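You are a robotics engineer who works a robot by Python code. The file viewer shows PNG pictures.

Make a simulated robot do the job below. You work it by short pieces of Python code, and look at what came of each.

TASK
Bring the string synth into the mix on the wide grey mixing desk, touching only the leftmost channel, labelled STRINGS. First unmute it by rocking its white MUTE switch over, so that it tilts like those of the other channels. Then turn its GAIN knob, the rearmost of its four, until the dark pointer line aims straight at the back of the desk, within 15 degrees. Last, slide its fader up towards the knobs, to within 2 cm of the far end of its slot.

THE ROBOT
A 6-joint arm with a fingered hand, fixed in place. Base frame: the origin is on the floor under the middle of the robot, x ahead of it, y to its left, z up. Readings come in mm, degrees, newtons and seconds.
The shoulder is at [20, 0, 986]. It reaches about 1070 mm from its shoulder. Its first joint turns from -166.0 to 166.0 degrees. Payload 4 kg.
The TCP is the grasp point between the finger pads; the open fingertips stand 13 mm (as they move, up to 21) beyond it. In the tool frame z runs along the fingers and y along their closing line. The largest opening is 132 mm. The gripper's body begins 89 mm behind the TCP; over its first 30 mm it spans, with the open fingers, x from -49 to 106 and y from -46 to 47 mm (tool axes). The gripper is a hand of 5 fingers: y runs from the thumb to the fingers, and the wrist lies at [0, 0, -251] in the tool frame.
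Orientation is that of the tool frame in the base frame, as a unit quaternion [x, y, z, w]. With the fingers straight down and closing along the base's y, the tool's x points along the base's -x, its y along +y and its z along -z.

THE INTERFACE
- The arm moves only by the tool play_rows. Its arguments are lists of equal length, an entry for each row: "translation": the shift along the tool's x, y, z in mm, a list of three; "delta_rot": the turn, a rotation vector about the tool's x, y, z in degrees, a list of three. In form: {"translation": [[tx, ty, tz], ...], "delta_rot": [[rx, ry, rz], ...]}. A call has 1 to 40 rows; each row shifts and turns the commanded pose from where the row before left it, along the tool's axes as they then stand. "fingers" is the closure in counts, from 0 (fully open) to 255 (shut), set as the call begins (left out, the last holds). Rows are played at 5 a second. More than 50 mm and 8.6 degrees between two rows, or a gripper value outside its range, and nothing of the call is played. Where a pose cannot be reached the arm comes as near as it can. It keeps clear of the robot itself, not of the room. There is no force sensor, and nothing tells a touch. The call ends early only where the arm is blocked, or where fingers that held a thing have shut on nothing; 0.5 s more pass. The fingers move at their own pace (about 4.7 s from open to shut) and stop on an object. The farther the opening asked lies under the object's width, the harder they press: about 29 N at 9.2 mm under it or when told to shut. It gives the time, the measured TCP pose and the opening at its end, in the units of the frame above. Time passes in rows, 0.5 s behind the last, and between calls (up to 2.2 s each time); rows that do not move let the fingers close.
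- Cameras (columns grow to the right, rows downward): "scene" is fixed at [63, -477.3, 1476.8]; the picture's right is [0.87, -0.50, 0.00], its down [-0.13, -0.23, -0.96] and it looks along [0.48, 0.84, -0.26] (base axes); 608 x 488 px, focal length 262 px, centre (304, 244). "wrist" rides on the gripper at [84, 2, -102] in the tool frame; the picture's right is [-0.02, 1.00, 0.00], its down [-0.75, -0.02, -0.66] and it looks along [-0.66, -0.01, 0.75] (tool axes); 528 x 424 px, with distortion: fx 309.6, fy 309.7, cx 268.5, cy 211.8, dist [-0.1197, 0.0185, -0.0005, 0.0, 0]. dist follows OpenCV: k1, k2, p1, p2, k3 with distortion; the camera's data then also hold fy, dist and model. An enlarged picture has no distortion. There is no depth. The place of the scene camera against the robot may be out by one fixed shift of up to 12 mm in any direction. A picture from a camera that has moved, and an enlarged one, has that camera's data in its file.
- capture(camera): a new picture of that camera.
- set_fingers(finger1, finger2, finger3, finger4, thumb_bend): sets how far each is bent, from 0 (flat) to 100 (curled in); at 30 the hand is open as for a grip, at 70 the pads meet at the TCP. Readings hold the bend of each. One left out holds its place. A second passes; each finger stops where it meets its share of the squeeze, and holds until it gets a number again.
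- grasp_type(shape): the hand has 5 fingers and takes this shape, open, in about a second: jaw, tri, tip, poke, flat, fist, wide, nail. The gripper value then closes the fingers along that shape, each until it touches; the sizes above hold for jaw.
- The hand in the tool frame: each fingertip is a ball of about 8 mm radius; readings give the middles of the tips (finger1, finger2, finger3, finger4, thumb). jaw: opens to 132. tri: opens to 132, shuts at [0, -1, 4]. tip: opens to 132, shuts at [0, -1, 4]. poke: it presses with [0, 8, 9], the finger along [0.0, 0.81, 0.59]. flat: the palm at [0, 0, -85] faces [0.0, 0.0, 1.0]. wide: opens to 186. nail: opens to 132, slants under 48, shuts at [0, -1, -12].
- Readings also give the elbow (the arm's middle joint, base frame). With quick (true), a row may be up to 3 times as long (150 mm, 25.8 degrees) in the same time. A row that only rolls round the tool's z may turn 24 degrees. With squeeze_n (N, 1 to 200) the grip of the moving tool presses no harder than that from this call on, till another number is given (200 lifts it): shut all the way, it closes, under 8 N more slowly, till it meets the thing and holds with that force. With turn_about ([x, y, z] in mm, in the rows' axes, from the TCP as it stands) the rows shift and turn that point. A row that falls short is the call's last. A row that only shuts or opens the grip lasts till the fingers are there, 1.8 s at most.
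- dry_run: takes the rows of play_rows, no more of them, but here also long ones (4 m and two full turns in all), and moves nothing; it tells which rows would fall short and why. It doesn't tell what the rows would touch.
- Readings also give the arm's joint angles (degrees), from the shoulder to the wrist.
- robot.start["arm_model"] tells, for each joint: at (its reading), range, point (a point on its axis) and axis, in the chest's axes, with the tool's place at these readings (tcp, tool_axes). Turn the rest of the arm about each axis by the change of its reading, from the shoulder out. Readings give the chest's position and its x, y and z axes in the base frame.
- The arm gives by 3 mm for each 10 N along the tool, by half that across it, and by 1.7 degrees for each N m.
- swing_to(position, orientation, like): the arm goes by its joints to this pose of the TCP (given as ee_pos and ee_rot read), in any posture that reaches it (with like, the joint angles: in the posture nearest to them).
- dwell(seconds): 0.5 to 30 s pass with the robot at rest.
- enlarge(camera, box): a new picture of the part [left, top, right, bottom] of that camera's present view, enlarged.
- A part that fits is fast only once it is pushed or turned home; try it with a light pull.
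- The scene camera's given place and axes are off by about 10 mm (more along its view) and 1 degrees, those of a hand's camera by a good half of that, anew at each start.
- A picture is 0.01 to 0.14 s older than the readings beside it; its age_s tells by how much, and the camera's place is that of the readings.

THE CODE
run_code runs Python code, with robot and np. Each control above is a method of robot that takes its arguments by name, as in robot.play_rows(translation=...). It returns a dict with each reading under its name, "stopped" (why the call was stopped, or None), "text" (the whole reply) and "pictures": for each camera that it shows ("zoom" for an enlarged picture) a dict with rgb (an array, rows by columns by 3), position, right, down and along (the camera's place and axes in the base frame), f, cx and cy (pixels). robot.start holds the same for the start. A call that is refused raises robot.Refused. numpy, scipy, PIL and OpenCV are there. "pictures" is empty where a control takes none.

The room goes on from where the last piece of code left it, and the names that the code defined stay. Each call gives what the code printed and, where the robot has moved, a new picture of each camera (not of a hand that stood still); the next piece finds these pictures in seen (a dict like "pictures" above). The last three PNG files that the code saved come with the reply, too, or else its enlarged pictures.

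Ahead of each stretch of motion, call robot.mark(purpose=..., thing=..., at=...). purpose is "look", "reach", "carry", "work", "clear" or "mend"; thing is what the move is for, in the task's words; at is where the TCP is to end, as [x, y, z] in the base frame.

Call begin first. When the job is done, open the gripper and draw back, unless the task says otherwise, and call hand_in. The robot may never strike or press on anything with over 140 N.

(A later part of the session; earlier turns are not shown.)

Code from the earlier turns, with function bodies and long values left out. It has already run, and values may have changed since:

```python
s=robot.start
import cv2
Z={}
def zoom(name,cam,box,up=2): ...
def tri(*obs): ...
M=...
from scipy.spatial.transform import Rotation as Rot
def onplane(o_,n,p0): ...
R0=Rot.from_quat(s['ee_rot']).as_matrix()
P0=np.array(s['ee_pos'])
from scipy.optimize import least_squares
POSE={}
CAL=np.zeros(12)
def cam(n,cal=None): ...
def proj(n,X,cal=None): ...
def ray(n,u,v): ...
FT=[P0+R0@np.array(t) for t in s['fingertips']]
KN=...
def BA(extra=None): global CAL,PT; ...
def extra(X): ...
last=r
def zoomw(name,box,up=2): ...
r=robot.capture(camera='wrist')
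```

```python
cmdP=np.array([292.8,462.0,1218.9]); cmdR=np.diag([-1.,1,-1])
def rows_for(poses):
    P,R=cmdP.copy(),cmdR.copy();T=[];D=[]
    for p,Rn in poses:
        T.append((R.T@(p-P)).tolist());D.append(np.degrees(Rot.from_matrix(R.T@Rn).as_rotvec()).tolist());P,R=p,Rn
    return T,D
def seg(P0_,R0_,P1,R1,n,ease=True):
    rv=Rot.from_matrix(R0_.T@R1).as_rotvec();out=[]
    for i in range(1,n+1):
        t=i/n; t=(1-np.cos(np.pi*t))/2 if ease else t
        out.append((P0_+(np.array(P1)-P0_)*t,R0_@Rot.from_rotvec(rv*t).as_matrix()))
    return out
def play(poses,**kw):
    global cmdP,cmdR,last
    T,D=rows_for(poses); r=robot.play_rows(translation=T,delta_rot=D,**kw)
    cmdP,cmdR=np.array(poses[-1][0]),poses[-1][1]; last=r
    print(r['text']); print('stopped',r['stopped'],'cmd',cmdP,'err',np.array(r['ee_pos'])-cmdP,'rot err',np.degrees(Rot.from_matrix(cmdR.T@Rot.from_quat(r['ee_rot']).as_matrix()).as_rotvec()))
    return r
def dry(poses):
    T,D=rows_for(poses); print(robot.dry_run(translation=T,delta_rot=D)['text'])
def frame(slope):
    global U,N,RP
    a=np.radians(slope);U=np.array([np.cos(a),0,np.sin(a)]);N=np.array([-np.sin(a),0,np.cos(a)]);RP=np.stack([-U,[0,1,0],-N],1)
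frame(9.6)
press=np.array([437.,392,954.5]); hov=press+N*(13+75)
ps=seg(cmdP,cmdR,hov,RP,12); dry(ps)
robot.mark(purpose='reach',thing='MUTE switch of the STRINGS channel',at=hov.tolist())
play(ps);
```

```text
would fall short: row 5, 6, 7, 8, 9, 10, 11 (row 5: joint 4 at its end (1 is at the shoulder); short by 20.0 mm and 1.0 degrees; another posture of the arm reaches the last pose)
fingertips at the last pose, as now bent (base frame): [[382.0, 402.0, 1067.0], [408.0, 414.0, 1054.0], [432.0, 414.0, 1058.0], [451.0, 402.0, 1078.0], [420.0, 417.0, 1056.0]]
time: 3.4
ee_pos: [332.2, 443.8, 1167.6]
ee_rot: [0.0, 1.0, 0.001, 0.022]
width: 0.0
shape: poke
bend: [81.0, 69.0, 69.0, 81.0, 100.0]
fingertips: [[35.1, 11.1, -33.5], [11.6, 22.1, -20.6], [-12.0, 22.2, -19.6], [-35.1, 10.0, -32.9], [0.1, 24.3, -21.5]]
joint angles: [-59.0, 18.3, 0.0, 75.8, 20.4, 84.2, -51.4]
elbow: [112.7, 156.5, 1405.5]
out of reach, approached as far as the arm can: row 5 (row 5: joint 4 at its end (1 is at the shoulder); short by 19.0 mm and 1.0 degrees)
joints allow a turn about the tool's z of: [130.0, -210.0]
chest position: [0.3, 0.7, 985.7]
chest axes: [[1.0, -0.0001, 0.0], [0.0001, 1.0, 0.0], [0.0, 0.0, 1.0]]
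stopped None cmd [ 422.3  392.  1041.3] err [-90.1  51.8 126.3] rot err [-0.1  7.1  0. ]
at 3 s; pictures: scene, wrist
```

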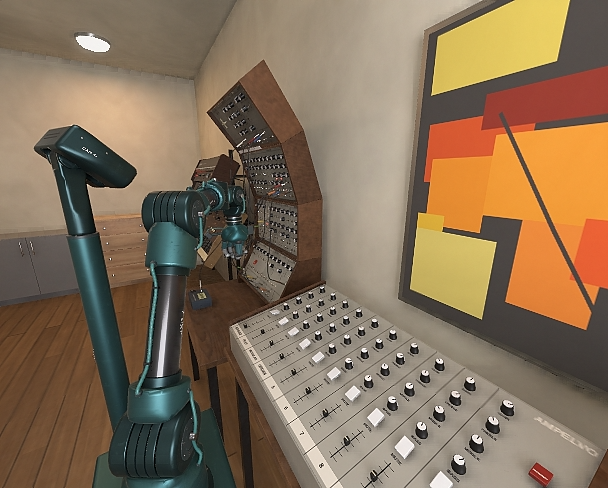

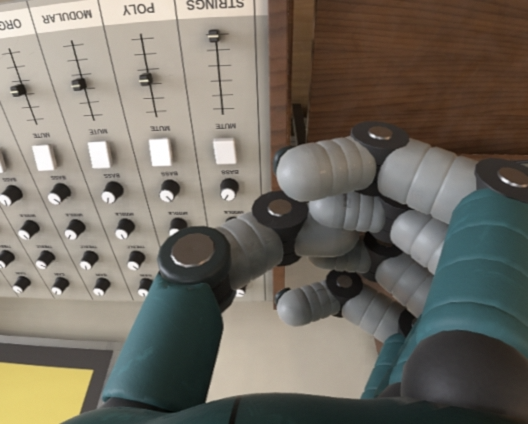

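```python
AM=s['arm_model']; q0=np.array(AM['at']); lim=np.array(AM['range'])
def fk(q,allp=False):
    R=np.eye(3);t=np.zeros(3);pts=[]
    for i in range(7):
        p=np.array(AM['point'][i]);pts.append(R@p+t+[0,0,986])
        a=np.array(AM['axis'][i])
        if not a.any(): continue
        Ri=Rot.from_rotvec(a/np.linalg.norm(a)*np.radians(q[i]-q0[i])).as_matrix()
        t=t+R@(p-Ri@p);R=R@Ri
    P=R@np.array(AM['tcp'])+t+[0,0,986];Rt=R@np.array(AM['tool_axes']).T
    return (P,Rt,pts) if allp else (P,Rt)
IDX=[0,1,3,4,5,6]
def ik(P,R,qs):
    def f(x):
        q=np.zeros(7);q[IDX]=x;p,r=fk(q);return np.concatenate([p-P,5*np.degrees(Rot.from_matrix(R.T@r).as_rotvec())])
    o=least_squares(f,np.clip(np.array(qs,float)[IDX],lim[IDX,0]+.01,lim[IDX,1]-.01),bounds=(lim[IDX,0],lim[IDX,1]))
    q=np.zeros(7);q[IDX]=o.x;return q,np.linalg.norm(o.fun),np.linalg.det(o.jac)/1e4
qn=np.array(last['joint angles']);print(fk(qn)[0],last['ee_pos'])
cmdP=np.array(last['ee_pos']);cmdR=Rot.from_quat(last['ee_rot']).as_matrix()
print('now',ik(cmdP,cmdR,qn),'start',ik(P0,R0,q0))
def allik(P,R):
    out=[]
    for j4 in(-70,-30,0,30,70):
        for j5 in(60,95):
            q,e,d=ik(P,R,[-45,30,0,75,j4,j5,-45-j4])
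            if e<.1 and not any(np.abs(q-o[0]).max()<1 for o in out): out.append((q,round(d,2)))
    return out
for sl in(0,5,9.6,15,20):
    frame(sl);print('slope',sl)
    for nm,P in[('hov',press+N*88),('press',press+N*10),('knob',np.array([679,392.7,997])),('knobup',np.array([679,392.7,997])+N*50),('fad0',np.array([321,392,935.])),('fad1',np.array([402,392,950.]))]:
        print('  ',nm,allik(P,RP))
frame(9.6)
```

```text
[ 331.4  444.1 1169. ] [332.2, 443.8, 1167.6]
now (array([-58.9,  18.3,   0. ,  76.1,  20.1,  83.9, -51.2]), np.float64(2.0783838850360935e-13), np.float64(-0.481891860065489)) start (array([-59.3,  18.7,   0. ,  67.2,  -0.8,  94.3, -29.9]), np.float64(2.450464774904237e-13), np.float64(0.360447427067713))
slope 0
   hov [(array([-43.2,  24.3,   0. ,  86.6,   0. ,  69.1, -46.8]), np.float64(-2.15))]
   press [(array([-43.2,  27.7,   0. ,  94.1,   0. ,  58.2, -46.8]), np.float64(-3.26))]
   knob [(array([-30.8,  60.2,   0. ,  24.7,  -0. ,  95.1, -59.2]), np.float64(0.17))]
   knobup []
   fad0 [(array([-52.5,  21.1,   0. , 110.9,   0. ,  48. , -37.5]), np.float64(-3.56))]
   fad1 [(array([-45.7,  25.8,   0. , 100.1,   0. ,  54.1, -44.3]), np.float64(-3.5))]
slope 5
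   hov [(array([-46.6,  21.8,   0. ,  90.9,   8.2,  63.6, -50.9]), np.float64(-2.56))]
   press [(array([-45.7,  26. ,   0. ,  97.3,   6. ,  53.1, -49.1]), np.float64(-3.57))]
   knob [(array([-27.2,  61.5,   0. ,  21.6, -43.3,  93.3, -19.6]), np.float64(0.87))]
   knobup [(array([-29.3,  57.7,   0. ,  22. , -22.5,  96.4, -38.3]), np.float64(0.41))]
   fad0 [(array([-55.6,  19.9,   0. , 113.2,   5.7,  43.9, -38.5]), np.float64(-3.65))]
   fad1 [(array([-48.3,  24.2,   0. , 103. ,   5.7,  49.3, -46.1]), np.float64(-3.72))]
slope 9.6
   hov [(array([-49.6,  19.9,   0. ,  94.7,  14. ,  58.4, -52.8]), np.float64(-2.88))]
   press [(array([-48. ,  24.6,   0. , 100.3,  10.7,  48.2, -50.4]), np.float64(-3.81))]
   knob [(array([-34.9,  50.6,   0. ,  45.7,  21.3,  74.8, -76.1]), np.float64(-0.92)), (array([-26.7,  64.4,   0. ,  14.6, -61.5,  94.9,  -2.2]), np.float64(1.36))]
   knobup [(array([-27.7,  59. ,   0. ,  18.8, -50.4,  95.8, -12.4]), np.float64(1.07))]
   fad0 [(array([-58.4,  19.1,   0. , 115.2,  10.7,  40.1, -38.9]), np.float64(-3.71))]
   fad1 [(array([-50.7,  23.1,   0. , 105.5,  10.5,  44.8, -47.1]), np.float64(-3.89))]
slope 15
   hov [(array([-53.2,  18. ,   0. ,  99. ,  19.8,  52.2, -53.7]), np.float64(-3.2))]
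   press [(array([-50.8,  23.3,   0. , 103.6,  15.7,  42.4, -51. ]), np.float64(-4.03))]
   knob [(array([-35.9,  46.7,   0. ,  54.5,  21.1,  65.1, -74.3]), np.float64(-1.93)), (array([-26.9,  67.2,   0. ,   7.7, -76.5,  96.9,  12.5]), np.float64(1.58))]
   knobup [(array([-37.3,  45.1,   0. ,  49.8,  28.5,  70.8, -80.8]), np.float64(-1.14)), (array([-27.5,  61.4,   0. ,  12.9, -71.4,  97.2,   8. ]), np.float64(1.51))]
   fad0 [(array([-61.9,  18.4,   0. , 117.6,  16.3,  35.6, -38.6]), np.float64(-3.75))]
   fad1 [(array([-53.6,  22. ,   0. , 108.5,  15.6,  39.4, -47.4]), np.float64(-4.03))]
slope 20
   hov [(array([-56.5,  16.6,   0. , 102.9,  24.5,  46.5, -53.4]), np.float64(-3.43))]
   press [(array([-53.4,  22.5,   0. , 106.6,  20.1,  36.9, -50.8]), np.float64(-4.17))]
   knob [(array([-37. ,  43.9,   0. ,  61.2,  22.1,  56.7, -73.4]), np.float64(-2.8))]
   knobup [(array([-38.4,  41.1,   0. ,  59.1,  26.3,  61.3, -76.8]), np.float64(-2.21))]
   fad0 [(array([-65.2,  18.2,   0. , 119.7,  21.4,  31.5, -37.8]), np.float64(-3.75))]
   fad1 [(array([-56.3,  21.4,   0. , 111.1,  20.2,  34.3, -47. ]), np.float64(-4.11))]
at 3 s; pictures: none, as the robot has not moved
```

```python
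robot.mark(purpose='mend',thing='MUTE switch of the STRINGS channel',at=cmdP.tolist())
r=robot.grasp_type(shape='tip'); print(r['text']); last=r
cmdP=np.array(last['ee_pos']);cmdR=Rot.from_quat(last['ee_rot']).as_matrix()
def check(poses):
    q=np.array(last['joint angles'])
    for p,R in poses:
        q,e,d=ik(p,R,q);print(p,q,round(e,1),round(d,2))
hov=press+N*(13+45)
ps=seg(cmdP,cmdR,hov,RP,16); dry(ps); check(ps)
```

```text
time: 4.3
ee_pos: [330.4, 443.6, 1166.6]
ee_rot: [0.001, 1.0, -0.001, 0.024]
width: 131.8
shape: tip
bend: [4.0, 26.0, 26.0, 4.0, 30.0]
fingertips: [[35.5, 98.8, -9.2], [12.0, 76.9, 4.9], [-12.1, 76.9, 5.2], [-35.0, 99.5, -9.0], [0.1, -70.9, 5.9]]
joint angles: [-59.5, 18.3, 0.0, 76.1, 22.8, 83.8, -53.2]
elbow: [113.3, 154.2, 1406.9]
chest position: [0.3, 0.7, 985.7]
chest axes: [[1.0, 0.0, 0.0], [0.0, 1.0, 0.0], [0.0, 0.0, 1.0]]
every row is in reach
fingertips at the last pose, as now bent (base frame): [[391.0, 489.0, 1016.0], [416.0, 467.0, 1006.0], [440.0, 467.0, 1010.0], [460.0, 489.0, 1027.0], [429.0, 319.0, 1007.0]]
[ 331.3  443.1 1165.1] [-59.4  18.3   0.   76.5  22.2  83.4 -52.6] 0.0 -0.52
[ 334.1  441.6 1160.7] [-59.   18.1   0.   77.4  20.7  82.5 -51.5] 0.0 -0.61
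[ 338.6  439.3 1153.5] [-58.3  18.    0.   78.8  19.   81.1 -50.4] 0.0 -0.75
[ 344.6  436.  1143.9] [-57.5  17.9   0.   80.5  17.4  79.2 -49.6] 0.0 -0.94
[ 351.9  432.1 1132.2] [-56.6  17.9   0.   82.4  16.2  76.9 -49.2] 0.0 -1.17
[ 360.3  427.7 1118.8] [-55.7  18.    0.   84.5  15.3  74.4 -49. ] 0.0 -1.42
[ 369.4  422.8 1104.3] [-54.7  18.2   0.   86.6  14.5  71.6 -49.1] 0.0 -1.69
[ 378.9  417.8 1089.1] [-53.7  18.5   0.   88.6  14.   68.8 -49.4] 0.0 -1.97
[ 388.3  412.8 1074. ] [-52.8  18.9   0.   90.5  13.5  65.9 -49.8] 0.0 -2.23
[ 397.4  407.9 1059.5] [-51.9  19.3   0.   92.2  13.2  63.2 -50.2] 0.0 -2.49
[ 405.8  403.5 1046.1] [-51.1  19.9   0.   93.7  13.   60.7 -50.6] 0.0 -2.71
[ 413.1  399.6 1034.4] [-50.3  20.4   0.   94.9  12.8  58.6 -50.9] 0.0 -2.9
[ 419.2  396.3 1024.7] [-49.7  20.8   0.   95.9  12.6  56.8 -51.2] 0.0 -3.06
[ 423.6  394.  1017.6] [-49.3  21.2   0.   96.6  12.6  55.5 -51.5] 0.0 -3.17
[ 426.4  392.5 1013.2] [-49.   21.4   0.   97.   12.5  54.7 -51.6] 0.0 -3.24
[ 427.3  392.  1011.7] [-49.   21.5   0.   97.1  12.5  54.4 -51.7] 0.0 -3.26
at 4 s; pictures: scene, wrist
```

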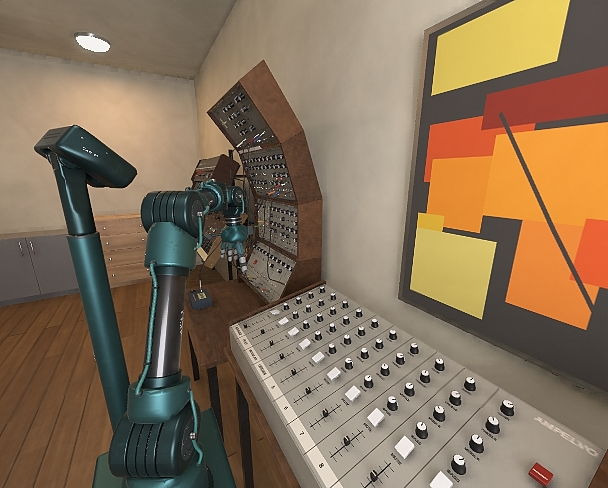

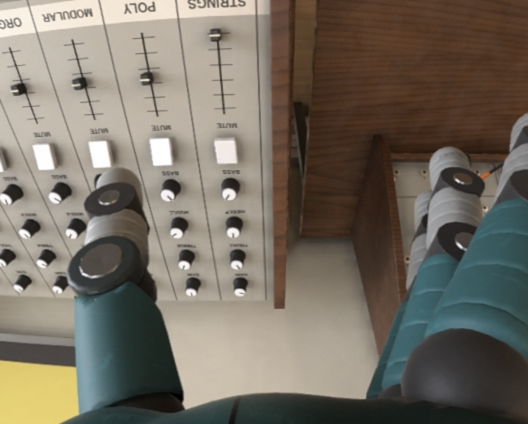

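```python
cnt=[0]
def wbox(X,h=40):
    p=robot.capture(camera='wrist')['pictures']['wrist']; d=np.array(X)-p['position']; x=d@p['right']/(d@p['along']);y=d@p['down']/(d@p['along'])
    r2=x*x+y*y;k=1+p['dist'][0]*r2+p['dist'][1]*r2*r2;u=p['cx']+p['f']*x*k;v=p['cy']+p['f']*y*k
    if not(8<u<520 and 8<v<416): return None
    u=np.clip(u,h*1.24,528-h*1.24);v=np.clip(v,h,424-h)
    return [int(u-h*1.24),int(v-h),int(u+h*1.24),int(v+h)]
def capobs(k):
    b=wbox(PT[k])
    if b is None: return
    cnt[0]+=1;n='a%d'%cnt[0];p=robot.enlarge(camera='wrist',box=b)['pictures']['zoom'];p['up']=2;Z[n]=p
    POSE[n]=(np.array(last['ee_pos']),Rot.from_quat(last['ee_rot']).as_matrix())
    c=proj(n,PT[k])/2; a=np.linspace(0,2*np.pi,40)
    ring=proj(n,PT[k]+8.9*(np.outer(np.cos(a),U)+np.outer(np.sin(a),[0,1,0])))/2; A0=cv2.contourArea(ring.astype(np.float32))
    g=cv2.GaussianBlur(p['rgb'][...,2],(3,3),0);m0=np.zeros(g.shape,np.uint8);cv2.fillPoly(m0,[ring.astype(np.int32)],1)
    if m0.sum()<50: return
    th=np.percentile(g[m0>0],80)*0.8
    nl,lab=cv2.connectedComponents(cv2.morphologyEx((g>th).astype(np.uint8),cv2.MORPH_OPEN,np.ones((5,5),np.uint8)))
    bc=np.bincount(lab[m0>0],minlength=2);l=1+np.argmax(bc[1:]);pts=np.argwhere(lab==l)[:,::-1].astype(np.float32)
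    if len(pts)<20: return
    h=cv2.convexHull(pts);mo=cv2.moments(h);cc=np.array([mo['m10'],mo['m01']])/mo['m00']+.5
    ok=0.8<mo['m00']/A0<1.2
    print(k,n,'d px',cc-c,'area',round(mo['m00']/A0,2),ok)
    if ok: M[k].append((n,2*cc[0],2*cc[1]))
for k in['bass1','bass2','treb1','treb2','gain1','gain2']: capobs(k)
hov=press+N*(13+40)+[0,15,0]
ps=seg(cmdP,cmdR,hov,RP,18)
T,D=rows_for(ps); t=robot.dry_run(translation=T,delta_rot=D)['text']; print(t)
if t.startswith('every row'):
    robot.mark(purpose='reach',thing='MUTE switch of the STRINGS channel',at=hov.tolist())
    play(ps,fingers=236)
    zoom('s6','scene',[230,270,330,350])
```

```text
bass1 a1 d px [-0.6 -1. ] area 0.87 True
bass2 a2 d px [-0.6 -0.4] area 0.86 True
treb1 a3 d px [-1.4 -1. ] area 0.86 True
treb2 a4 d px [-0.7 -0.4] area 0.87 True
gain1 a5 d px [-0.7 -1.3] area 0.86 True
gain2 a6 d px [-0.7 -0.3] area 0.86 True
every row is in reach
fingertips at the last pose, as now bent (base frame): [[392.0, 504.0, 1011.0], [417.0, 482.0, 1001.0], [440.0, 482.0, 1005.0], [461.0, 504.0, 1022.0], [429.0, 334.0, 1002.0]]
time: 8.6
ee_pos: [428.5, 404.2, 1007.7]
ee_rot: [0.0, 0.997, -0.002, 0.082]
width: 10.3
shape: tip
bend: [2.0, 67.0, 67.0, 2.0, 67.0]
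fingertips: [[35.4, 100.0, -9.7], [12.0, 13.2, 5.0], [-12.1, 13.0, 5.3], [-35.1, 99.7, -10.3], [-0.2, -14.9, 3.2]]
joint angles: [-49.8, 23.2, 0.0, 95.0, 13.1, 55.3, -51.3]
elbow: [161.7, 164.9, 1386.9]
joints allow a turn about the tool's z of: [220.0, -120.0]
chest position: [0.3, 0.7, 985.7]
chest axes: [[1.0, 0.0, 0.0], [0.0, 1.0, 0.0], [0.0, 0.0, 1.0]]
stopped None cmd [ 428.2  407.  1006.8] err [ 0.3 -2.8  0.9] rot err [ 0.2  0.2 -0. ]
s6 (488, 608, 3) 1589.9 449.9 -157.3
at 9 s; pictures: scene, wrist, s6.png
```

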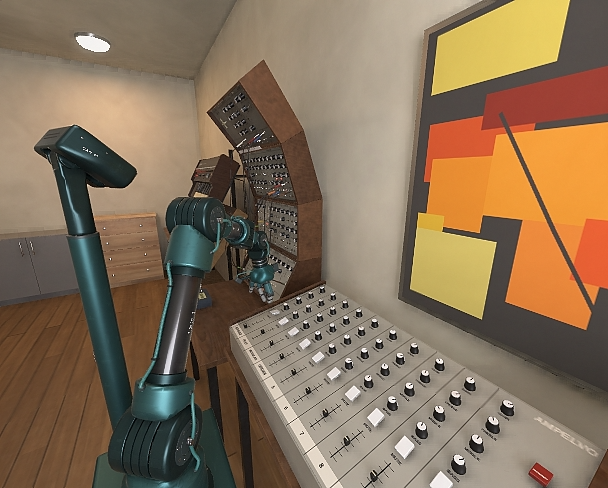

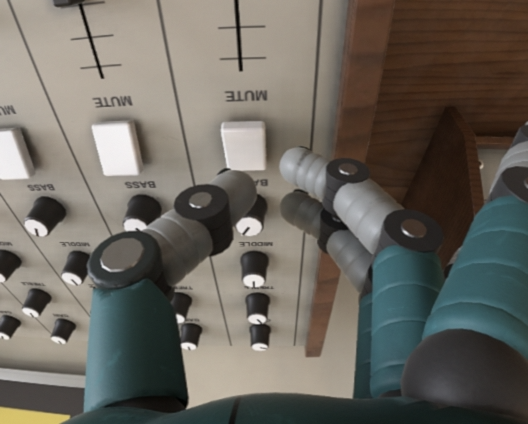

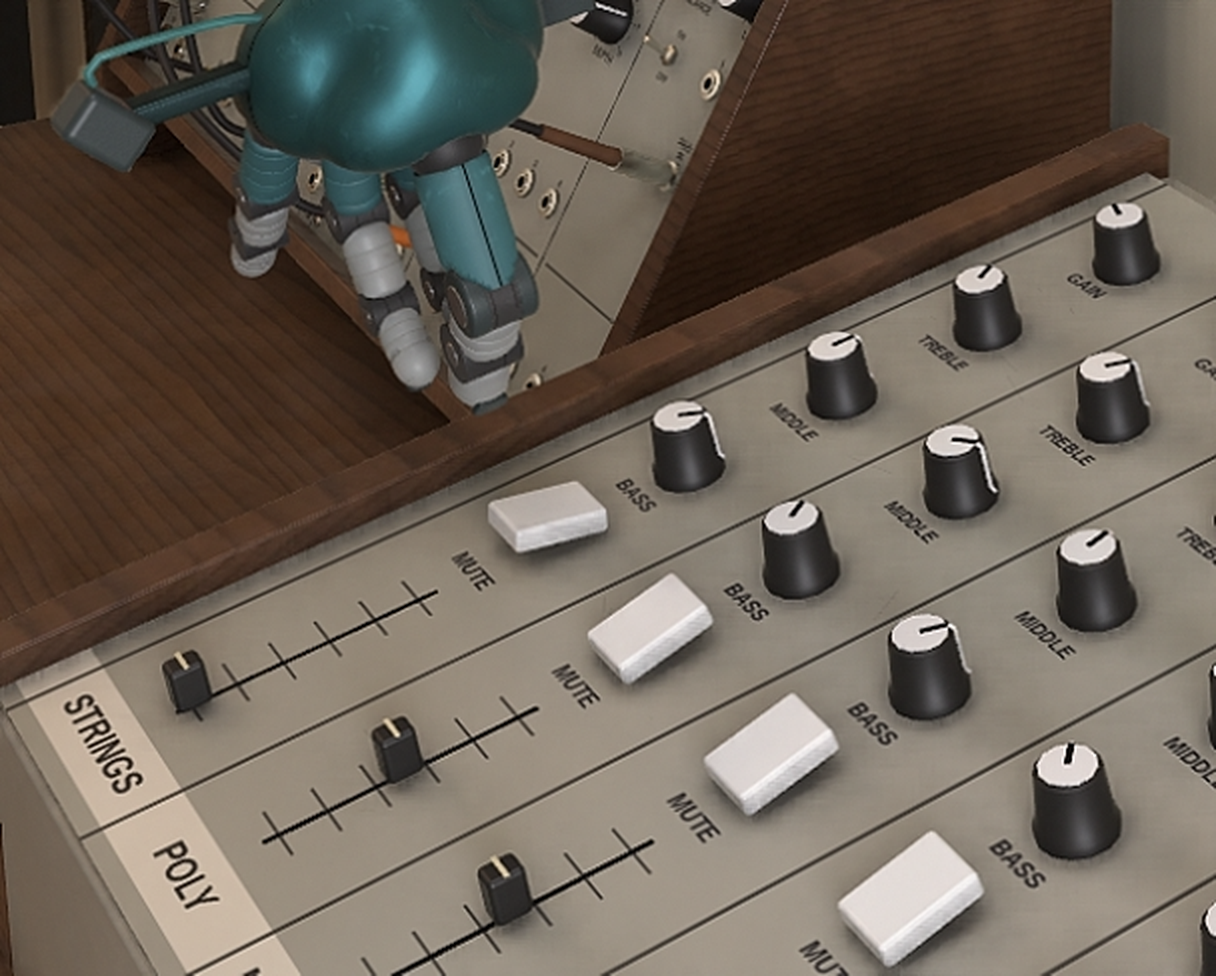

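```python
for k in['treb1','gain1']: capobs(k)
zoomw('w8',[170,40,370,240]);zoomw('w9',[50,40,200,200]);zoomw('w10',[200,280,310,365])
def tips():
    R=Rot.from_quat(last['ee_rot']).as_matrix();return [np.array(last['ee_pos'])+R@np.array(t) for t in last['fingertips']]
FT2=tips()
for X in FT2: print(X,proj('s6',X),proj('w8',X))
print(proj('w8',PT['slot1far']),proj('w9',PT['slot2far']),proj('w10',PT['line0end']),proj('w10',PT['line1end']),proj('w10',PT['gain1']))
```

```text
treb1 a7 d px [  0.3 -13.2] area 0.86 True
gain1 a8 d px [  0. -14.] area 0.87 True
w8 (425, 528, 3) 628.0 260.5 366.8
w9 (425, 528, 3) 735.8 634.4 453.1
w10 (425, 528, 3) 1433.3 329.0 -314.7
[ 392.   504.2 1011.1] [260.7 262.5] [1775.4  378.5]
[ 417.5  417.4 1000.8] [426.5 370.8] [625.6 548. ]
[ 441.3  417.2 1004.4] [492.8 343.7] [615.7 728.9]
[ 461.5  504.  1023.2] [444.9 187.7] [1378.5  960. ]
[ 429.2  389.3 1004.6] [493.1 385.5] [353.5 660.5]
[399.2 134.4] [400.3 218.1] [906.3 663.4] [299.6 666.7] [573.1 681.7]
at 9 s; pictures: w8.png, w9.png, w10.png
```

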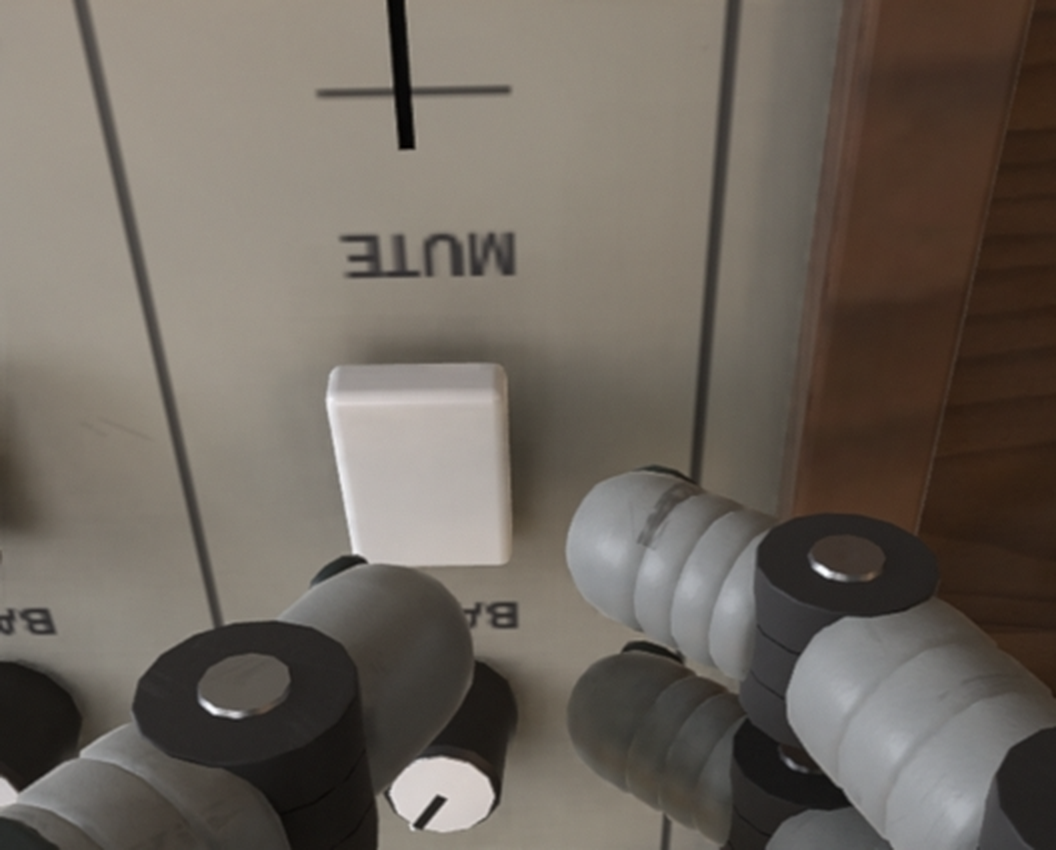

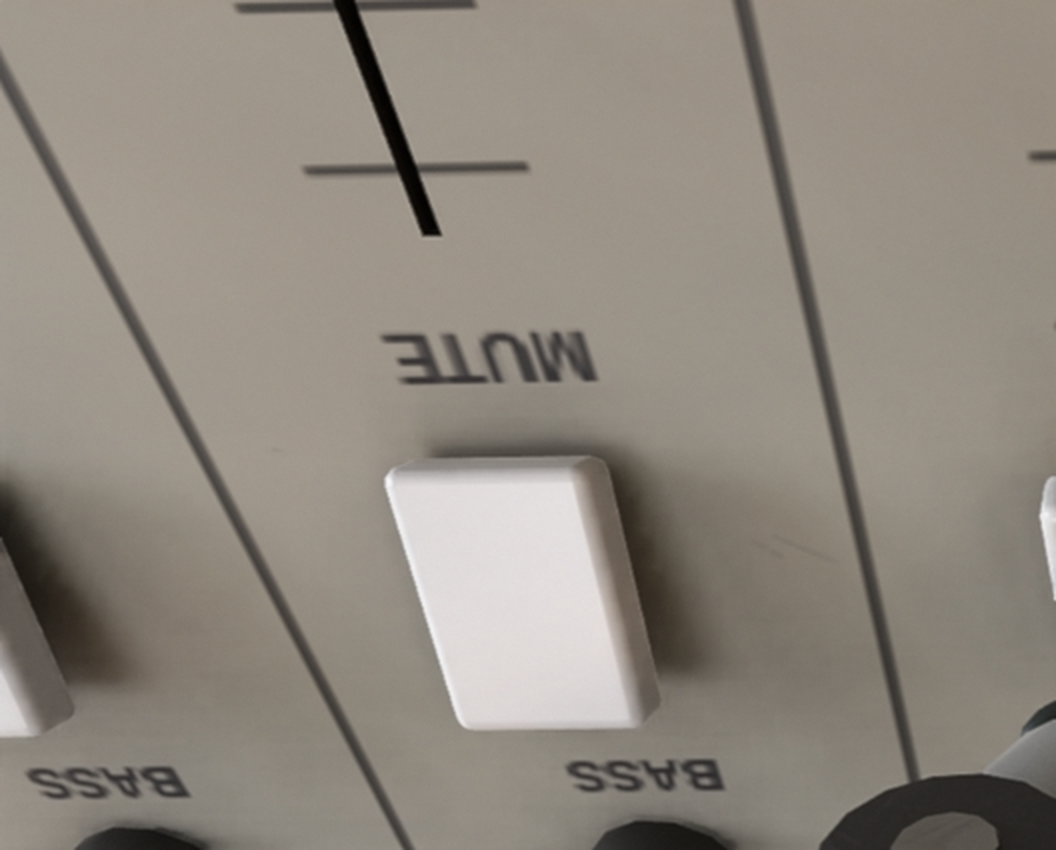

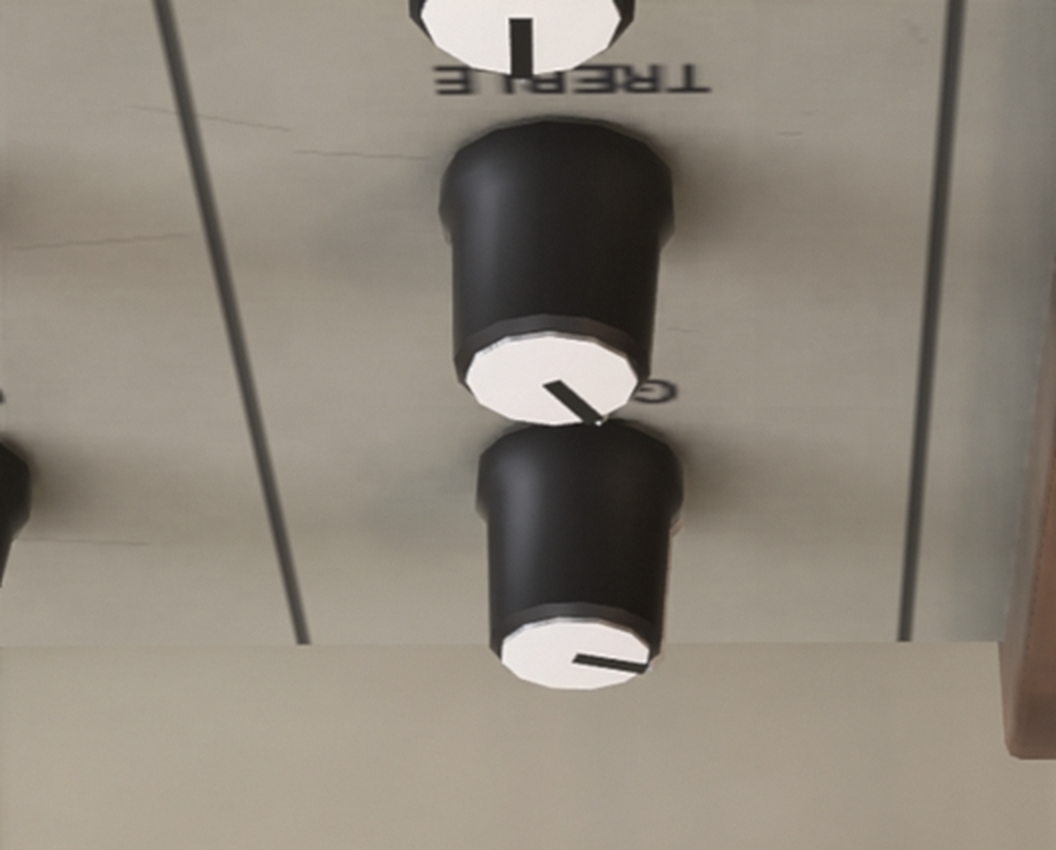

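```python
M['slot1far'].append(('w8',407,150));M['slot2far'].append(('w9',432,236));M['bass1'].append(('w8',443,794))
M['line0end'].append(('w10',904,641));M['line1end'].append(('w10',304,644))
M['NL']=[('s1',691,251),('w2',813,241),('w8',500,403)];M['NR']=[('s1',724,283),('w2',646,243),('w8',332,404)]
M['FL']=[('s1',799,222),('w2',838,430),('w8',503,564)]
M['pNL']=[('s1',811,411),('w2',236,205),('w9',575,476)];M['pNR']=[('s1',853,453),('w2',65,208),('w9',389,478)]
M['pFR']=[('s1',961,379),('w2',97,443),('w9',463,727)];M['pFL']=[('s1',917,337),('w2',262,441),('w9',637,726)]
KN+=[('s6',416,366,FT2[1],3),('s6',254,256,FT2[0],4),('s6',480,382,FT2[4],5),('w8',644,547,FT2[1],6),('w8',636,716,FT2[2],6),('w8',385,651,FT2[4],8)]
PD={}
def pkey(n): return tuple(np.round(POSE[n][0]/3).astype(int)) if False else tuple(np.round(Z[n]['position'],1))
def cam(n,cal=None):
    cal=CAL if cal is None else cal
    p=Z[n]; C=np.stack([p['right'],p['down'],p['along']],1); o=np.array(p['position'],float)
    if n in POSE:
        Rt=POSE[n][1]; e=PD.get(pkey(n),np.zeros(6))
        return o+Rt@cal[6:9]+e[:3], Rot.from_rotvec(np.radians(Rt@cal[9:12]+e[3:])).as_matrix()@C
    return o+cal[0:3], Rot.from_rotvec(np.radians(cal[3:6])).as_matrix()@C
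def BA(extra=None):
    global CAL,PT
    keys=list(M); pk=sorted({pkey(o[0]) for k in keys for o in M[k] if o[0] in POSE}); m=12+6*len(pk)
    x0=np.concatenate([CAL,np.zeros(6*len(pk))]+[tri(*M[k])[0] for k in keys])
    def res(x):
        cal=x[:12]; X=dict(zip(keys,x[m:].reshape(-1,3))); E=x[12:m].reshape(-1,6); PD.update(zip(pk,E))
        r=[cal[0:3]/12,cal[3:6]/0.8,cal[6:9]/4,cal[9:12]/0.5,(E/[.3,.3,.3,.1,.1,.1]).ravel()]
        for k in keys:
            for n,u,v in M[k]: r.append((proj(n,X[k],cal)-[u,v])/2.0)
        for n,u,v,Xk,sg in KN: r.append((proj(n,Xk,cal)-[u,v])/sg)
        if extra: r.append(extra(X))
        return np.concatenate(r)
    o=least_squares(res,x0,max_nfev=8); res(o.x); CAL=o.x[:12]; PT=dict(zip(keys,o.x[m:].reshape(-1,3)))
    sd=np.sqrt(np.diag(np.linalg.inv(o.jac.T@o.jac)))
    print('cost',o.cost,'n',len(o.fun)-len(x0),'cal',np.round(CAL,2).tolist(),'sd',np.round(sd[:12],2).tolist())
    for k,e in zip(keys,sd[m:].reshape(-1,3)): print(k,PT[k],e,tri(*M[k])[1])
BA(extra)
d=PT['line0end']-PT['line0lab'];print(np.degrees(np.arctan2(d[2],d[0])),np.degrees(np.arctan2(d[1],d[0])))
```

```text
cost 23.11842465070796 n 99 cal [-2.24, -25.47, 15.98, 0.46, -0.14, -0.8, -0.73, -1.33, -2.17, -0.26, -0.7, -0.44] sd [4.58, 3.36, 3.6, 0.2, 0.13, 0.26, 0.52, 0.61, 0.72, 0.16, 0.13, 0.21]
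slot1far [411.1 389.9 931.1] [0.6 0.5 0.8] [0.0, 0.1, 0.1]
slot2far [411.5 309.9 931.1] [0.7 0.6 0.8] [0.3, 0.1, 0.3]
slot2near [320.8 309.5 915.8] [0.7 0.8 0.9] [0.0, 0.0]
fader1 [323.2 389.6 933.6] [0.6 0.7 0.9] [0.1, 0.1]
fader2 [363.2 309.7 940.5] [0.8 0.7 0.9] [0.0, 0.0]
bass1 [501.5 390.5 970.9] [0.7 0.5 0.7] [0.1, 0.2, 0.1, 0.2]
bass2 [501.9 310.5 971. ] [0.8 0.6 0.8] [0.0, 0.1, 0.1]
treb1 [624.4 391.1 991.9] [0.9 0.8 0.8] [0.1, 0.1, 0.0, 0.1]
treb2 [624.7 311.1 992. ] [1.  0.9 0.9] [0.2, 0.1, 0.2]
gain1 [ 685.6  391.4 1002.6] [1.  1.1 0.9] [0.0, 0.0, 0.1, 0.1]
gain2 [ 685.7  311.5 1002.7] [1.1 1.1 0.9] [0.4, 0.1, 0.3]
line0end [737.3 433.5 987.5] [1.2 1.2 1. ] [0.1, 0.1, 0.2]
line1end [737.1 353.  987.5] [1.2 1.2 1. ] [0.2, 0.1, 0.1]
line2end [737.5 272.2 987.5] [1.3 1.3 1. ] [0.0, 0.0]
line0lab [308.9 431.1 913.9] [0.6 0.7 0.9] [0.3, 0.3]
line1lab [309.2 350.7 913.9] [0.7 0.8 0.9] [0.4, 0.4]
NL [436.8 401.5 951. ] [0.7 0.5 0.8] [0.4, 0.3, 0.4]
NR [436.1 378.8 952.1] [0.7 0.5 0.8] [0.0, 0.1, 0.1]
FL [468.4 401.4 950.1] [0.7 0.5 0.8] [0.1, 0.0, 0.1]
pNL [434.2 321.8 944.5] [0.7 0.6 0.8] [0.1, 0.4, 0.4]
pNR [434.5 298.7 944.1] [0.8 0.6 0.8] [0.4, 0.4, 0.1]
pFR [465.  298.3 955.8] [0.8 0.6 0.8] [0.3, 0.1, 0.2]
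pFL [464.6 321.6 956.3] [0.8 0.6 0.8] [0.0, 0.1, 0.1]
9.746476677913043 0.3252505098213631
at 9 s; pictures: none, as the robot has not moved
```

```python
frame(9.75)
def rebase():
    global cmdP,cmdR
    cmdP=np.array(last['ee_pos']);cmdR=Rot.from_quat(last['ee_rot']).as_matrix()
def go(ps,purpose,thing,**kw):
    T,D=rows_for(ps); t=robot.dry_run(translation=T,delta_rot=D)['text']
    if not t.startswith('every row'): print('NOT PLAYED',t); return
    robot.mark(purpose=purpose,thing=thing,at=np.round(ps[-1][0],1).tolist()); return play(ps,**kw)
rebase()
ball=np.array([440.5,390.2,955.8]); tgt=ball+[0,15,0]+3*N
off=cmdP-tgt; h0=off@N; lat=off-h0*N
hs=[h0-3,h0-11,h0-21,h0-30,11,7,4,1.5,0]; ls=[.9,.6,.3,.1,0,0,0,0,0]
ps=[(tgt+h*N+l*lat,RP) for h,l in zip(hs,ls)];print(h0,lat)
go(ps,'work','MUTE switch of the STRINGS channel')
zoom('s7','scene',[250,295,310,343]);zoomw('w11',[170,120,370,280]);
```

```text
50.18255351130259 [-3.  -1.  -0.5]
time: 10.8
ee_pos: [437.4, 406.5, 962.8]
ee_rot: [0.002, 0.996, -0.001, 0.085]
width: 10.6
shape: tip
bend: [2.0, 67.0, 67.0, 2.0, 67.0]
fingertips: [[35.4, 100.0, -9.7], [12.0, 13.2, 5.0], [-12.1, 13.0, 5.3], [-35.1, 99.7, -10.3], [-0.2, -14.9, 3.2]]
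joint angles: [-49.0, 26.1, 0.0, 98.0, 11.4, 49.0, -49.9]
elbow: [174.6, 178.1, 1378.5]
joints allow a turn about the tool's z of: [220.0, -120.0]
chest position: [0.2, 0.6, 985.7]
chest axes: [[1.0, 0.0, 0.0001], [0.0, 1.0, 0.0001], [-0.0001, -0.0001, 1.0]]
stopped None cmd [440.  405.2 958.8] err [-2.6  1.3  4. ] rot err [ 0.1 -0.   0.2]
s7 (488, 608, 3) 2649.8 547.2 -516.0
w11 (425, 528, 3) 798.5 259.9 243.9
at 11 s; pictures: scene, wrist, s7.png, w11.png
```

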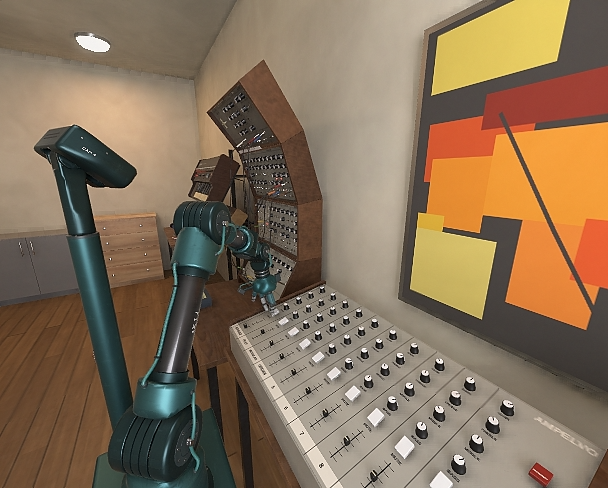

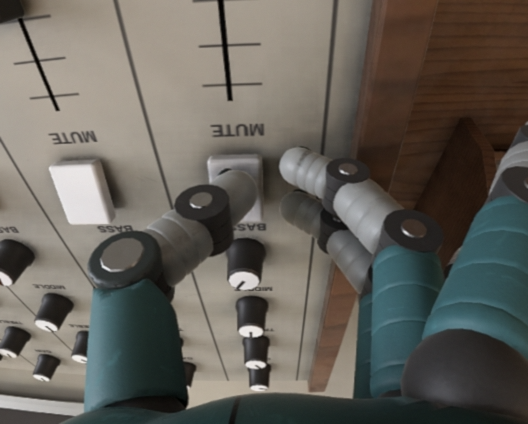

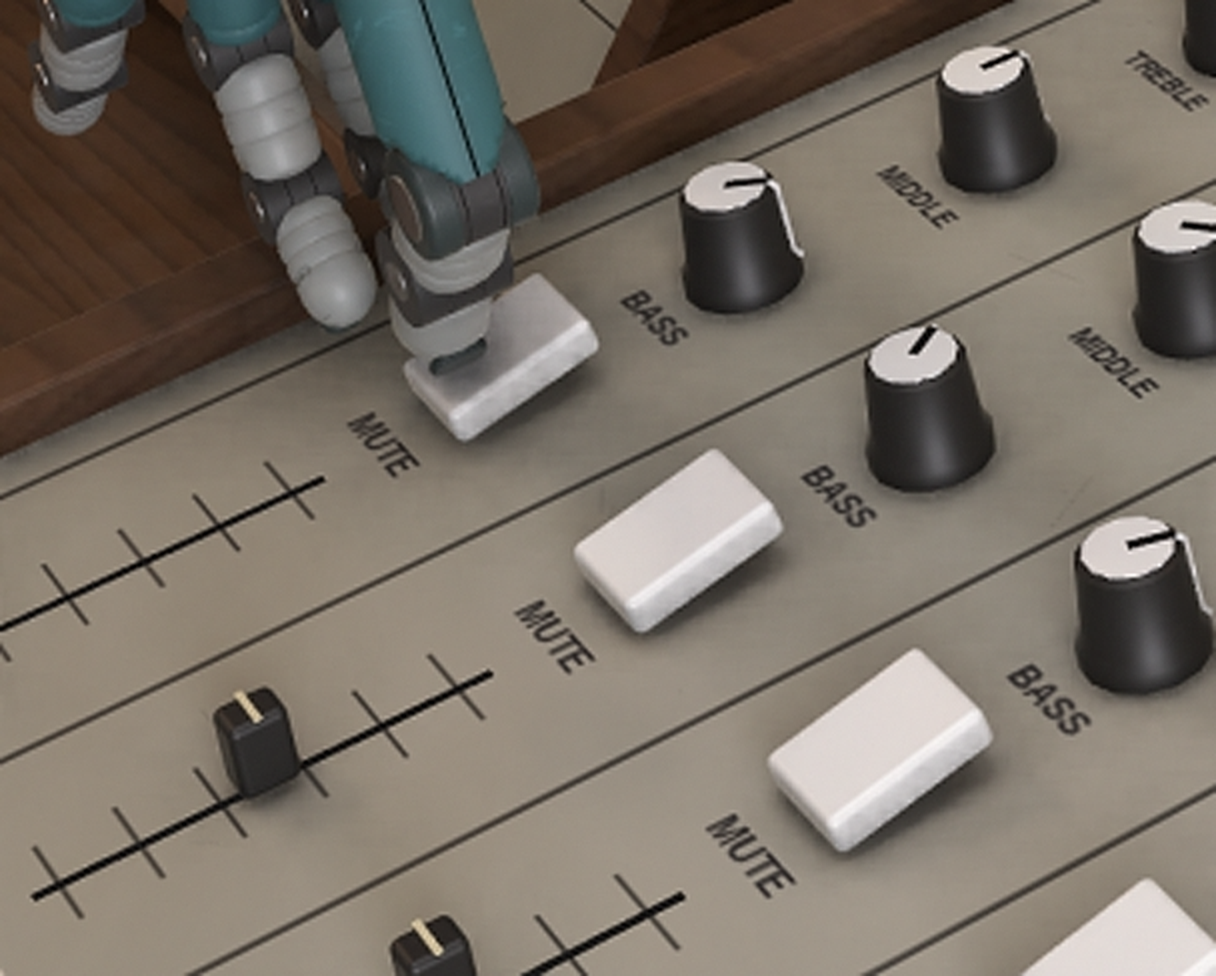

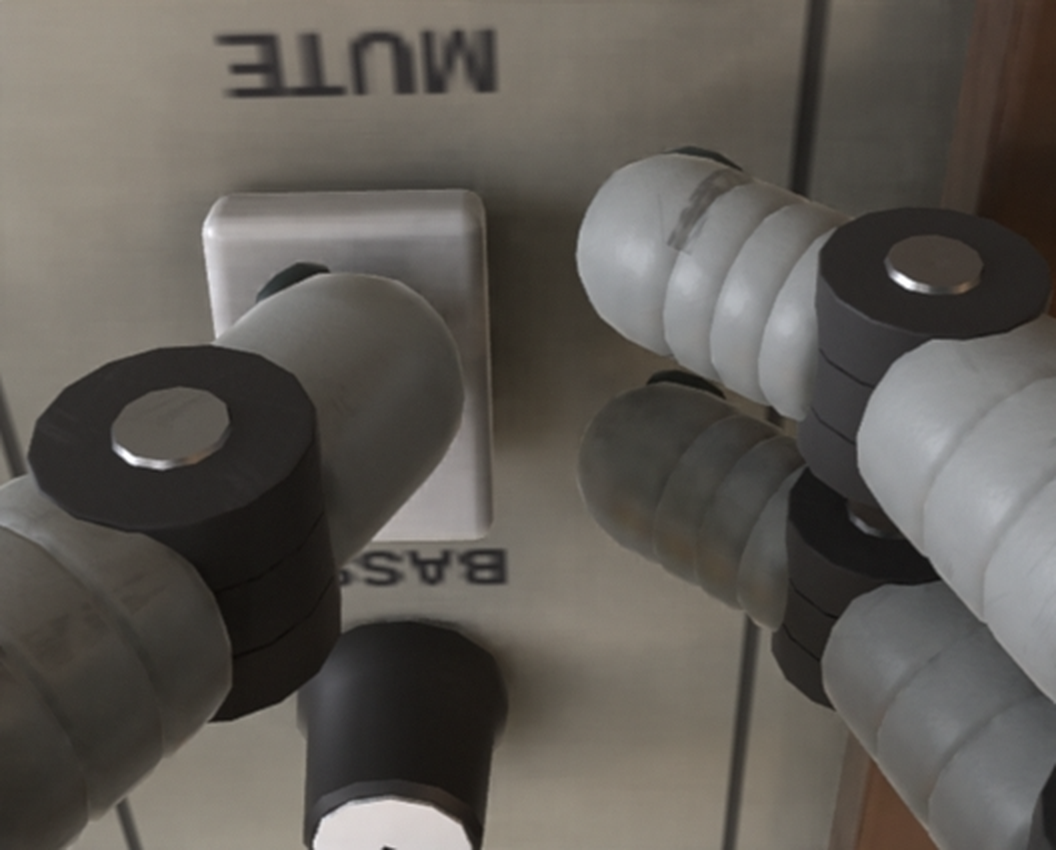

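```python
CAMT=R0.T@(Z['w0']['position']-P0); CAMR=R0.T@np.stack([Z['w0'][k] for k in('right','down','along')],1)
def nowpose():
    p=robot.capture(camera='wrist')['pictures']['wrist'];R=np.stack([p[k] for k in('right','down','along')],1)@CAMR.T
    return p['position']-R@CAMT,R
print(nowpose()[0])
G=PT['gain1']
def ptr(n,a,b,G=G):
    A=onplane((n,)+a,N,G);B=onplane((n,)+b,N,G);d=B-A;return np.degrees(np.arctan2(d[1],d@U))
print(ptr('w10',(575,658),(648,669)),ptr('w3',(671,580),(721,591)),ptr('s2',(715,192),(707,178)))
print('knob h',(G-PT['line0end'])@N,'fader h',(PT['fader1']-PT['line0lab'])@N, 'cheek',(tri(('s2',777,97),('w3',1000,748),('w10',1012,758))[0]-PT['line0end']),tri(('s2',777,97),('w3',1000,748),('w10',1012,758)))
print('knob dia top',onplane(('w10',490,645),N,G-2*N)-onplane(('w10',664,645),N,G-2*N),'base',onplane(('w10',477,485),N,G-22*N)-onplane(('w10',683,485),N,G-22*N))
def Rs(sl,side=0):
    a=np.radians(sl);u=np.array([np.cos(a),0,np.sin(a)]);n=np.array([-np.sin(a),0,np.cos(a)]);return Rot.from_rotvec(u*np.radians(side)).as_matrix()@np.stack([-u,[0,1,0],-n],1)
for sl,sd in((9.75,0),(11,1),(12,0),(12,1.5),(14,2.5),(17,4),(20,5)):
    for h in(-6,10,30,50):
        print(sl,sd,h,[(a.tolist() if 0 else a,b) for a,b in allik(G+h*N,Rs(sl,sd)) if b<0])
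```

```text
[438.7 406.7 961.7]
70.77876715028536 71.56154467458505 70.44833192710783
knob h 23.68266913770225 fader h 17.0254140349276 cheek [10.8 14.5 11.8] (array([748.2, 447.9, 999.2]), [0.2, 0.2, 0.4])
knob dia top [ -0.2 -20.5  -0. ] base [ -0.3 -25.4  -0.1]
9.75 0 -6 [(array([-34.7,  52.1,   0. ,  42.8,  23.5,  76. , -78.6]), np.float64(-0.71))]
9.75 0 10 [(array([-35.7,  53.1,   0. ,  38. ,  32.3,  79.3, -86.5]), np.float64(-0.18))]
9.75 0 30 []
9.75 0 50 []
11 1 -6 [(array([-34. ,  49.9,   0. ,  47.4,  17.6,  72.2, -73.3]), np.float64(-1.2))]
11 1 10 [(array([-34.4,  49.7,   0. ,  45.3,  20.4,  74.4, -75.8]), np.float64(-0.93))]
11 1 30 [(array([-35.3,  50.1,   0. ,  41.3,  26.9,  77.7, -81.6]), np.float64(-0.47))]
11 1 50 []
12 0 -6 [(array([-35. ,  50. ,   0. ,  47.3,  22.1,  71.5, -76.7]), np.float64(-1.18))]
12 0 10 [(array([-35.5,  50. ,   0. ,  44.9,  25.7,  73.8, -79.9]), np.float64(-0.86))]
12 0 30 [(array([-36.8,  51.7,   0. ,  37.9,  37.8,  78.3, -90.9]), np.float64(-0.09))]
12 0 50 []
12 1.5 -6 [(array([-33.9,  48.7,   0. ,  49.9,  15.9,  69.9, -71.7]), np.float64(-1.48))]
12 1.5 10 [(array([-34.2,  48.4,   0. ,  48.1,  17.9,  71.9, -73.5]), np.float64(-1.23))]
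12 1.5 30 [(array([-34.8,  48.2,   0. ,  45.2,  21.7,  74.8, -76.9]), np.float64(-0.86))]
12 1.5 50 [(array([-35.9,  49.3,   0. ,  39.9,  30.8,  78.7, -85.1]), np.float64(-0.28))]
14 2.5 -6 [(array([-33.7,  46.8,   0. ,  54.1,  13.6,  65.4, -69.6]), np.float64(-1.99))]
14 2.5 10 [(array([-34. ,  46.2,   0. ,  52.7,  14.9,  67.3, -70.7]), np.float64(-1.75))]
14 2.5 30 [(array([-34.4,  45.8,   0. ,  50.5,  17. ,  69.9, -72.6]), np.float64(-1.43))]
14 2.5 50 [(array([-34.9,  45.6,   0. ,  47.7,  20.2,  72.7, -75.5]), np.float64(-1.07))]
17 4 -6 [(array([-33.6,  44.3,   0. ,  59.7,  11.6,  59. , -67.8]), np.float64(-2.69))]
17 4 10 [(array([-33.8,  43.6,   0. ,  58.5,  12.4,  60.9, -68.5]), np.float64(-2.46))]
17 4 30 [(array([-34.1,  42.9,   0. ,  56.7,  13.6,  63.3, -69.6]), np.float64(-2.17))]
17 4 50 [(array([-34.5,  42.4,   0. ,  54.6,  15.3,  65.9, -71. ]), np.float64(-1.85))]
20 5 -6 [(array([-33.8,  42.3,   0. ,  64.3,  11.3,  53.3, -67.3]), np.float64(-3.28))]
20 5 10 [(array([-34. ,  41.6,   0. ,  63.2,  12. ,  55.2, -67.9]), np.float64(-3.06))]
20 5 30 [(array([-34.3,  40.8,   0. ,  61.6,  12.9,  57.5, -68.7]), np.float64(-2.77))]
20 5 50 [(array([-34.6,  40.1,   0. ,  59.7,  14.1,  60. , -69.8]), np.float64(-2.47))]
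at 11 s; pictures: none, as the robot has not moved
```

```python
def Rz(a): return Rot.from_rotvec([0,0,np.radians(a)]).as_matrix()
def bez(ctrl,Ra,Rb,n,t0=0,t1=1):
    from math import comb
    m=len(ctrl)-1;rv=Rot.from_matrix(Ra.T@Rb).as_rotvec();out=[]
    for i in range(1,n+1):
        t=(1-np.cos(np.pi*i/n))/2
        out.append((sum(comb(m,k)*t**k*(1-t)**(m-k)*np.array(c) for k,c in enumerate(ctrl)),Ra@Rot.from_rotvec(rv*np.clip((t-t0)/(t1-t0),0,1)).as_matrix()))
    return out
O=PT['slot1far']
def heights(ps):
    q=np.array(last['joint angles'])
    for p,R in ps:
        q,e,d=ik(p,R,q);print(p,'tip h',np.array([(p+R@np.array(t)-O)@N-r for t,r in zip(last['fingertips'],[8,8,8,8,10])]),q,round(e,1),round(d,2))
up=cmdP+N*40
go(seg(cmdP,cmdR,up,RP,4),'clear','MUTE switch of the STRINGS channel')
Rh=Rs(13,2)@Rz(-30); hovk=G+30*N-Rh@[0,2,0]
ps=bez([cmdP,cmdP+N*18+U*40,hovk+N*15-U*40,hovk],cmdR,Rh,13);heights(ps)
if min((p+R@np.array(t)-O)@N-10 for p,R in ps for t in last['fingertips'])>34:
    go(ps,'reach','GAIN knob of the STRINGS channel',fingers=185)
    print(nowpose()[0]);zoom('s8','scene',[260,255,360,335]);zoomw('w12',[160,90,380,270])
```

```text
time: 11.9
ee_pos: [431.6, 404.8, 1001.5]
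ee_rot: [0.001, 0.996, 0.001, 0.085]
width: 10.2
shape: tip
bend: [2.0, 67.0, 67.0, 2.0, 67.0]
fingertips: [[35.4, 100.0, -9.7], [12.0, 13.2, 5.0], [-12.1, 13.0, 5.3], [-35.1, 99.7, -10.3], [-0.2, -14.9, 3.2]]
joint angles: [-49.4, 23.5, 0.0, 95.7, 12.3, 53.7, -51.0]
elbow: [160.0, 166.6, 1386.0]
joints allow a turn about the tool's z of: [220.0, -120.0]
chest position: [0.3, 0.7, 985.7]
chest axes: [[1.0, 0.0, 0.0], [0.0, 1.0, 0.0], [0.0, 0.0, 1.0]]
stopped None cmd [433.2 405.2 998.2] err [-1.6 -0.4  3.3] rot err [-0.1 -0.   0.1]
[434.9 405.2 999.2] tip h [64.8 50.1 49.8 65.4 49.9] [-49.3  23.8   0.   95.6  12.5  53.6 -51.7] 0.0 -3.41
[ 440.7  405.1 1002.3] tip h [66.8 52.1 51.9 67.7 51.9] [-48.9  24.    0.   94.7  12.8  54.  -53.6] 0.0 -3.38
[ 452.8  404.5 1007.1] tip h [69.4 54.7 54.6 70.6 54.5] [-48.1  24.6   0.   92.9  13.1  54.8 -56.9] 0.0 -3.33
[ 472.8  403.3 1012.9] tip h [71.7 57.  57.  73.3 56.9] [-46.6  25.8   0.   89.9  13.4  56.1 -61.6] 0.0 -3.25
[ 501.4  401.4 1019.1] tip h [72.8 58.2 58.4 74.9 58.2] [-44.6  27.8   0.   85.6  13.8  57.8 -67.4] 0.0 -3.13
[ 536.5  398.8 1024.9] tip h [72.4 57.9 58.3 75.  57.9] [-42.2  30.5   0.   79.9  14.2  59.9 -74. ] 0.0 -2.93
[ 574.2  396.1 1029.6] tip h [70.3 56.1 56.7 73.6 56.2] [-39.9  33.8   0.   73.2  14.8  62.5 -80.8] 0.0 -2.63
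[ 609.7  393.5 1032.7] tip h [67.1 53.  53.8 70.8 53.2] [-37.8  37.5   0.   66.1  15.6  65.3 -87.4] 0.0 -2.25
[ 639.1  391.6 1034.1] tip h [63.2 49.3 50.3 67.4 49.6] [-36.3  40.9   0.   59.4  16.6  68.  -93.4] 0.0 -1.85
[ 660.2  390.4 1034.2] tip h [59.3 45.7 46.8 64.  46.1] [-35.3  43.7   0.   54.   17.6  70.1 -98.3] 0.0 -1.52
[ 673.1  389.8 1033.5] tip h [56.2 42.8 44.  61.2 43.2] [ -34.7   45.6    0.    50.4   18.3   71.4 -101.8] 0.0 -1.3
[ 679.6  389.7 1032.7] tip h [54.1 40.8 42.1 59.4 41.4] [ -34.4   46.6    0.    48.6   18.7   72.1 -103.8] 0.0 -1.19
[ 681.5  389.7 1032.3] tip h [53.4 40.2 41.5 58.7 40.7] [ -34.4   46.9    0.    48.1   18.8   72.3 -104.4] 0.0 -1.16
time: 14.8
ee_pos: [679.6, 389.4, 1031.6]
ee_rot: [-0.258, 0.96, -0.011, 0.113]
width: 36.7
shape: tip
bend: [2.0, 59.0, 59.0, 2.0, 59.0]
fingertips: [[35.4, 100.0, -9.7], [11.7, 26.1, 4.9], [-11.5, 26.6, 4.9], [-35.1, 99.7, -10.3], [-0.5, -27.6, 3.1]]
joint angles: [-34.3, 46.5, 0.0, 48.6, 18.0, 72.1, -103.6]
elbow: [314.2, 205.3, 1269.8]
joints allow a turn about the tool's z of: [270.0, -70.0]
chest position: [0.3, 0.7, 985.7]
chest axes: [[1.0, 0.0, 0.0], [0.0, 1.0, 0.0], [0.0, 0.0, 1.0]]
stopped None cmd [ 681.5  389.7 1032.3] err [-1.9 -0.3 -0.7] rot err [-0.2  0.1  0.2]
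[ 678.7  392.1 1031.8]
s8 (488, 608, 3) 1589.9 267.5 -66.1
w12 (425, 528, 3) 709.5 260.2 288.7
at 15 s; pictures: scene, wrist, s8.png, w12.png
```

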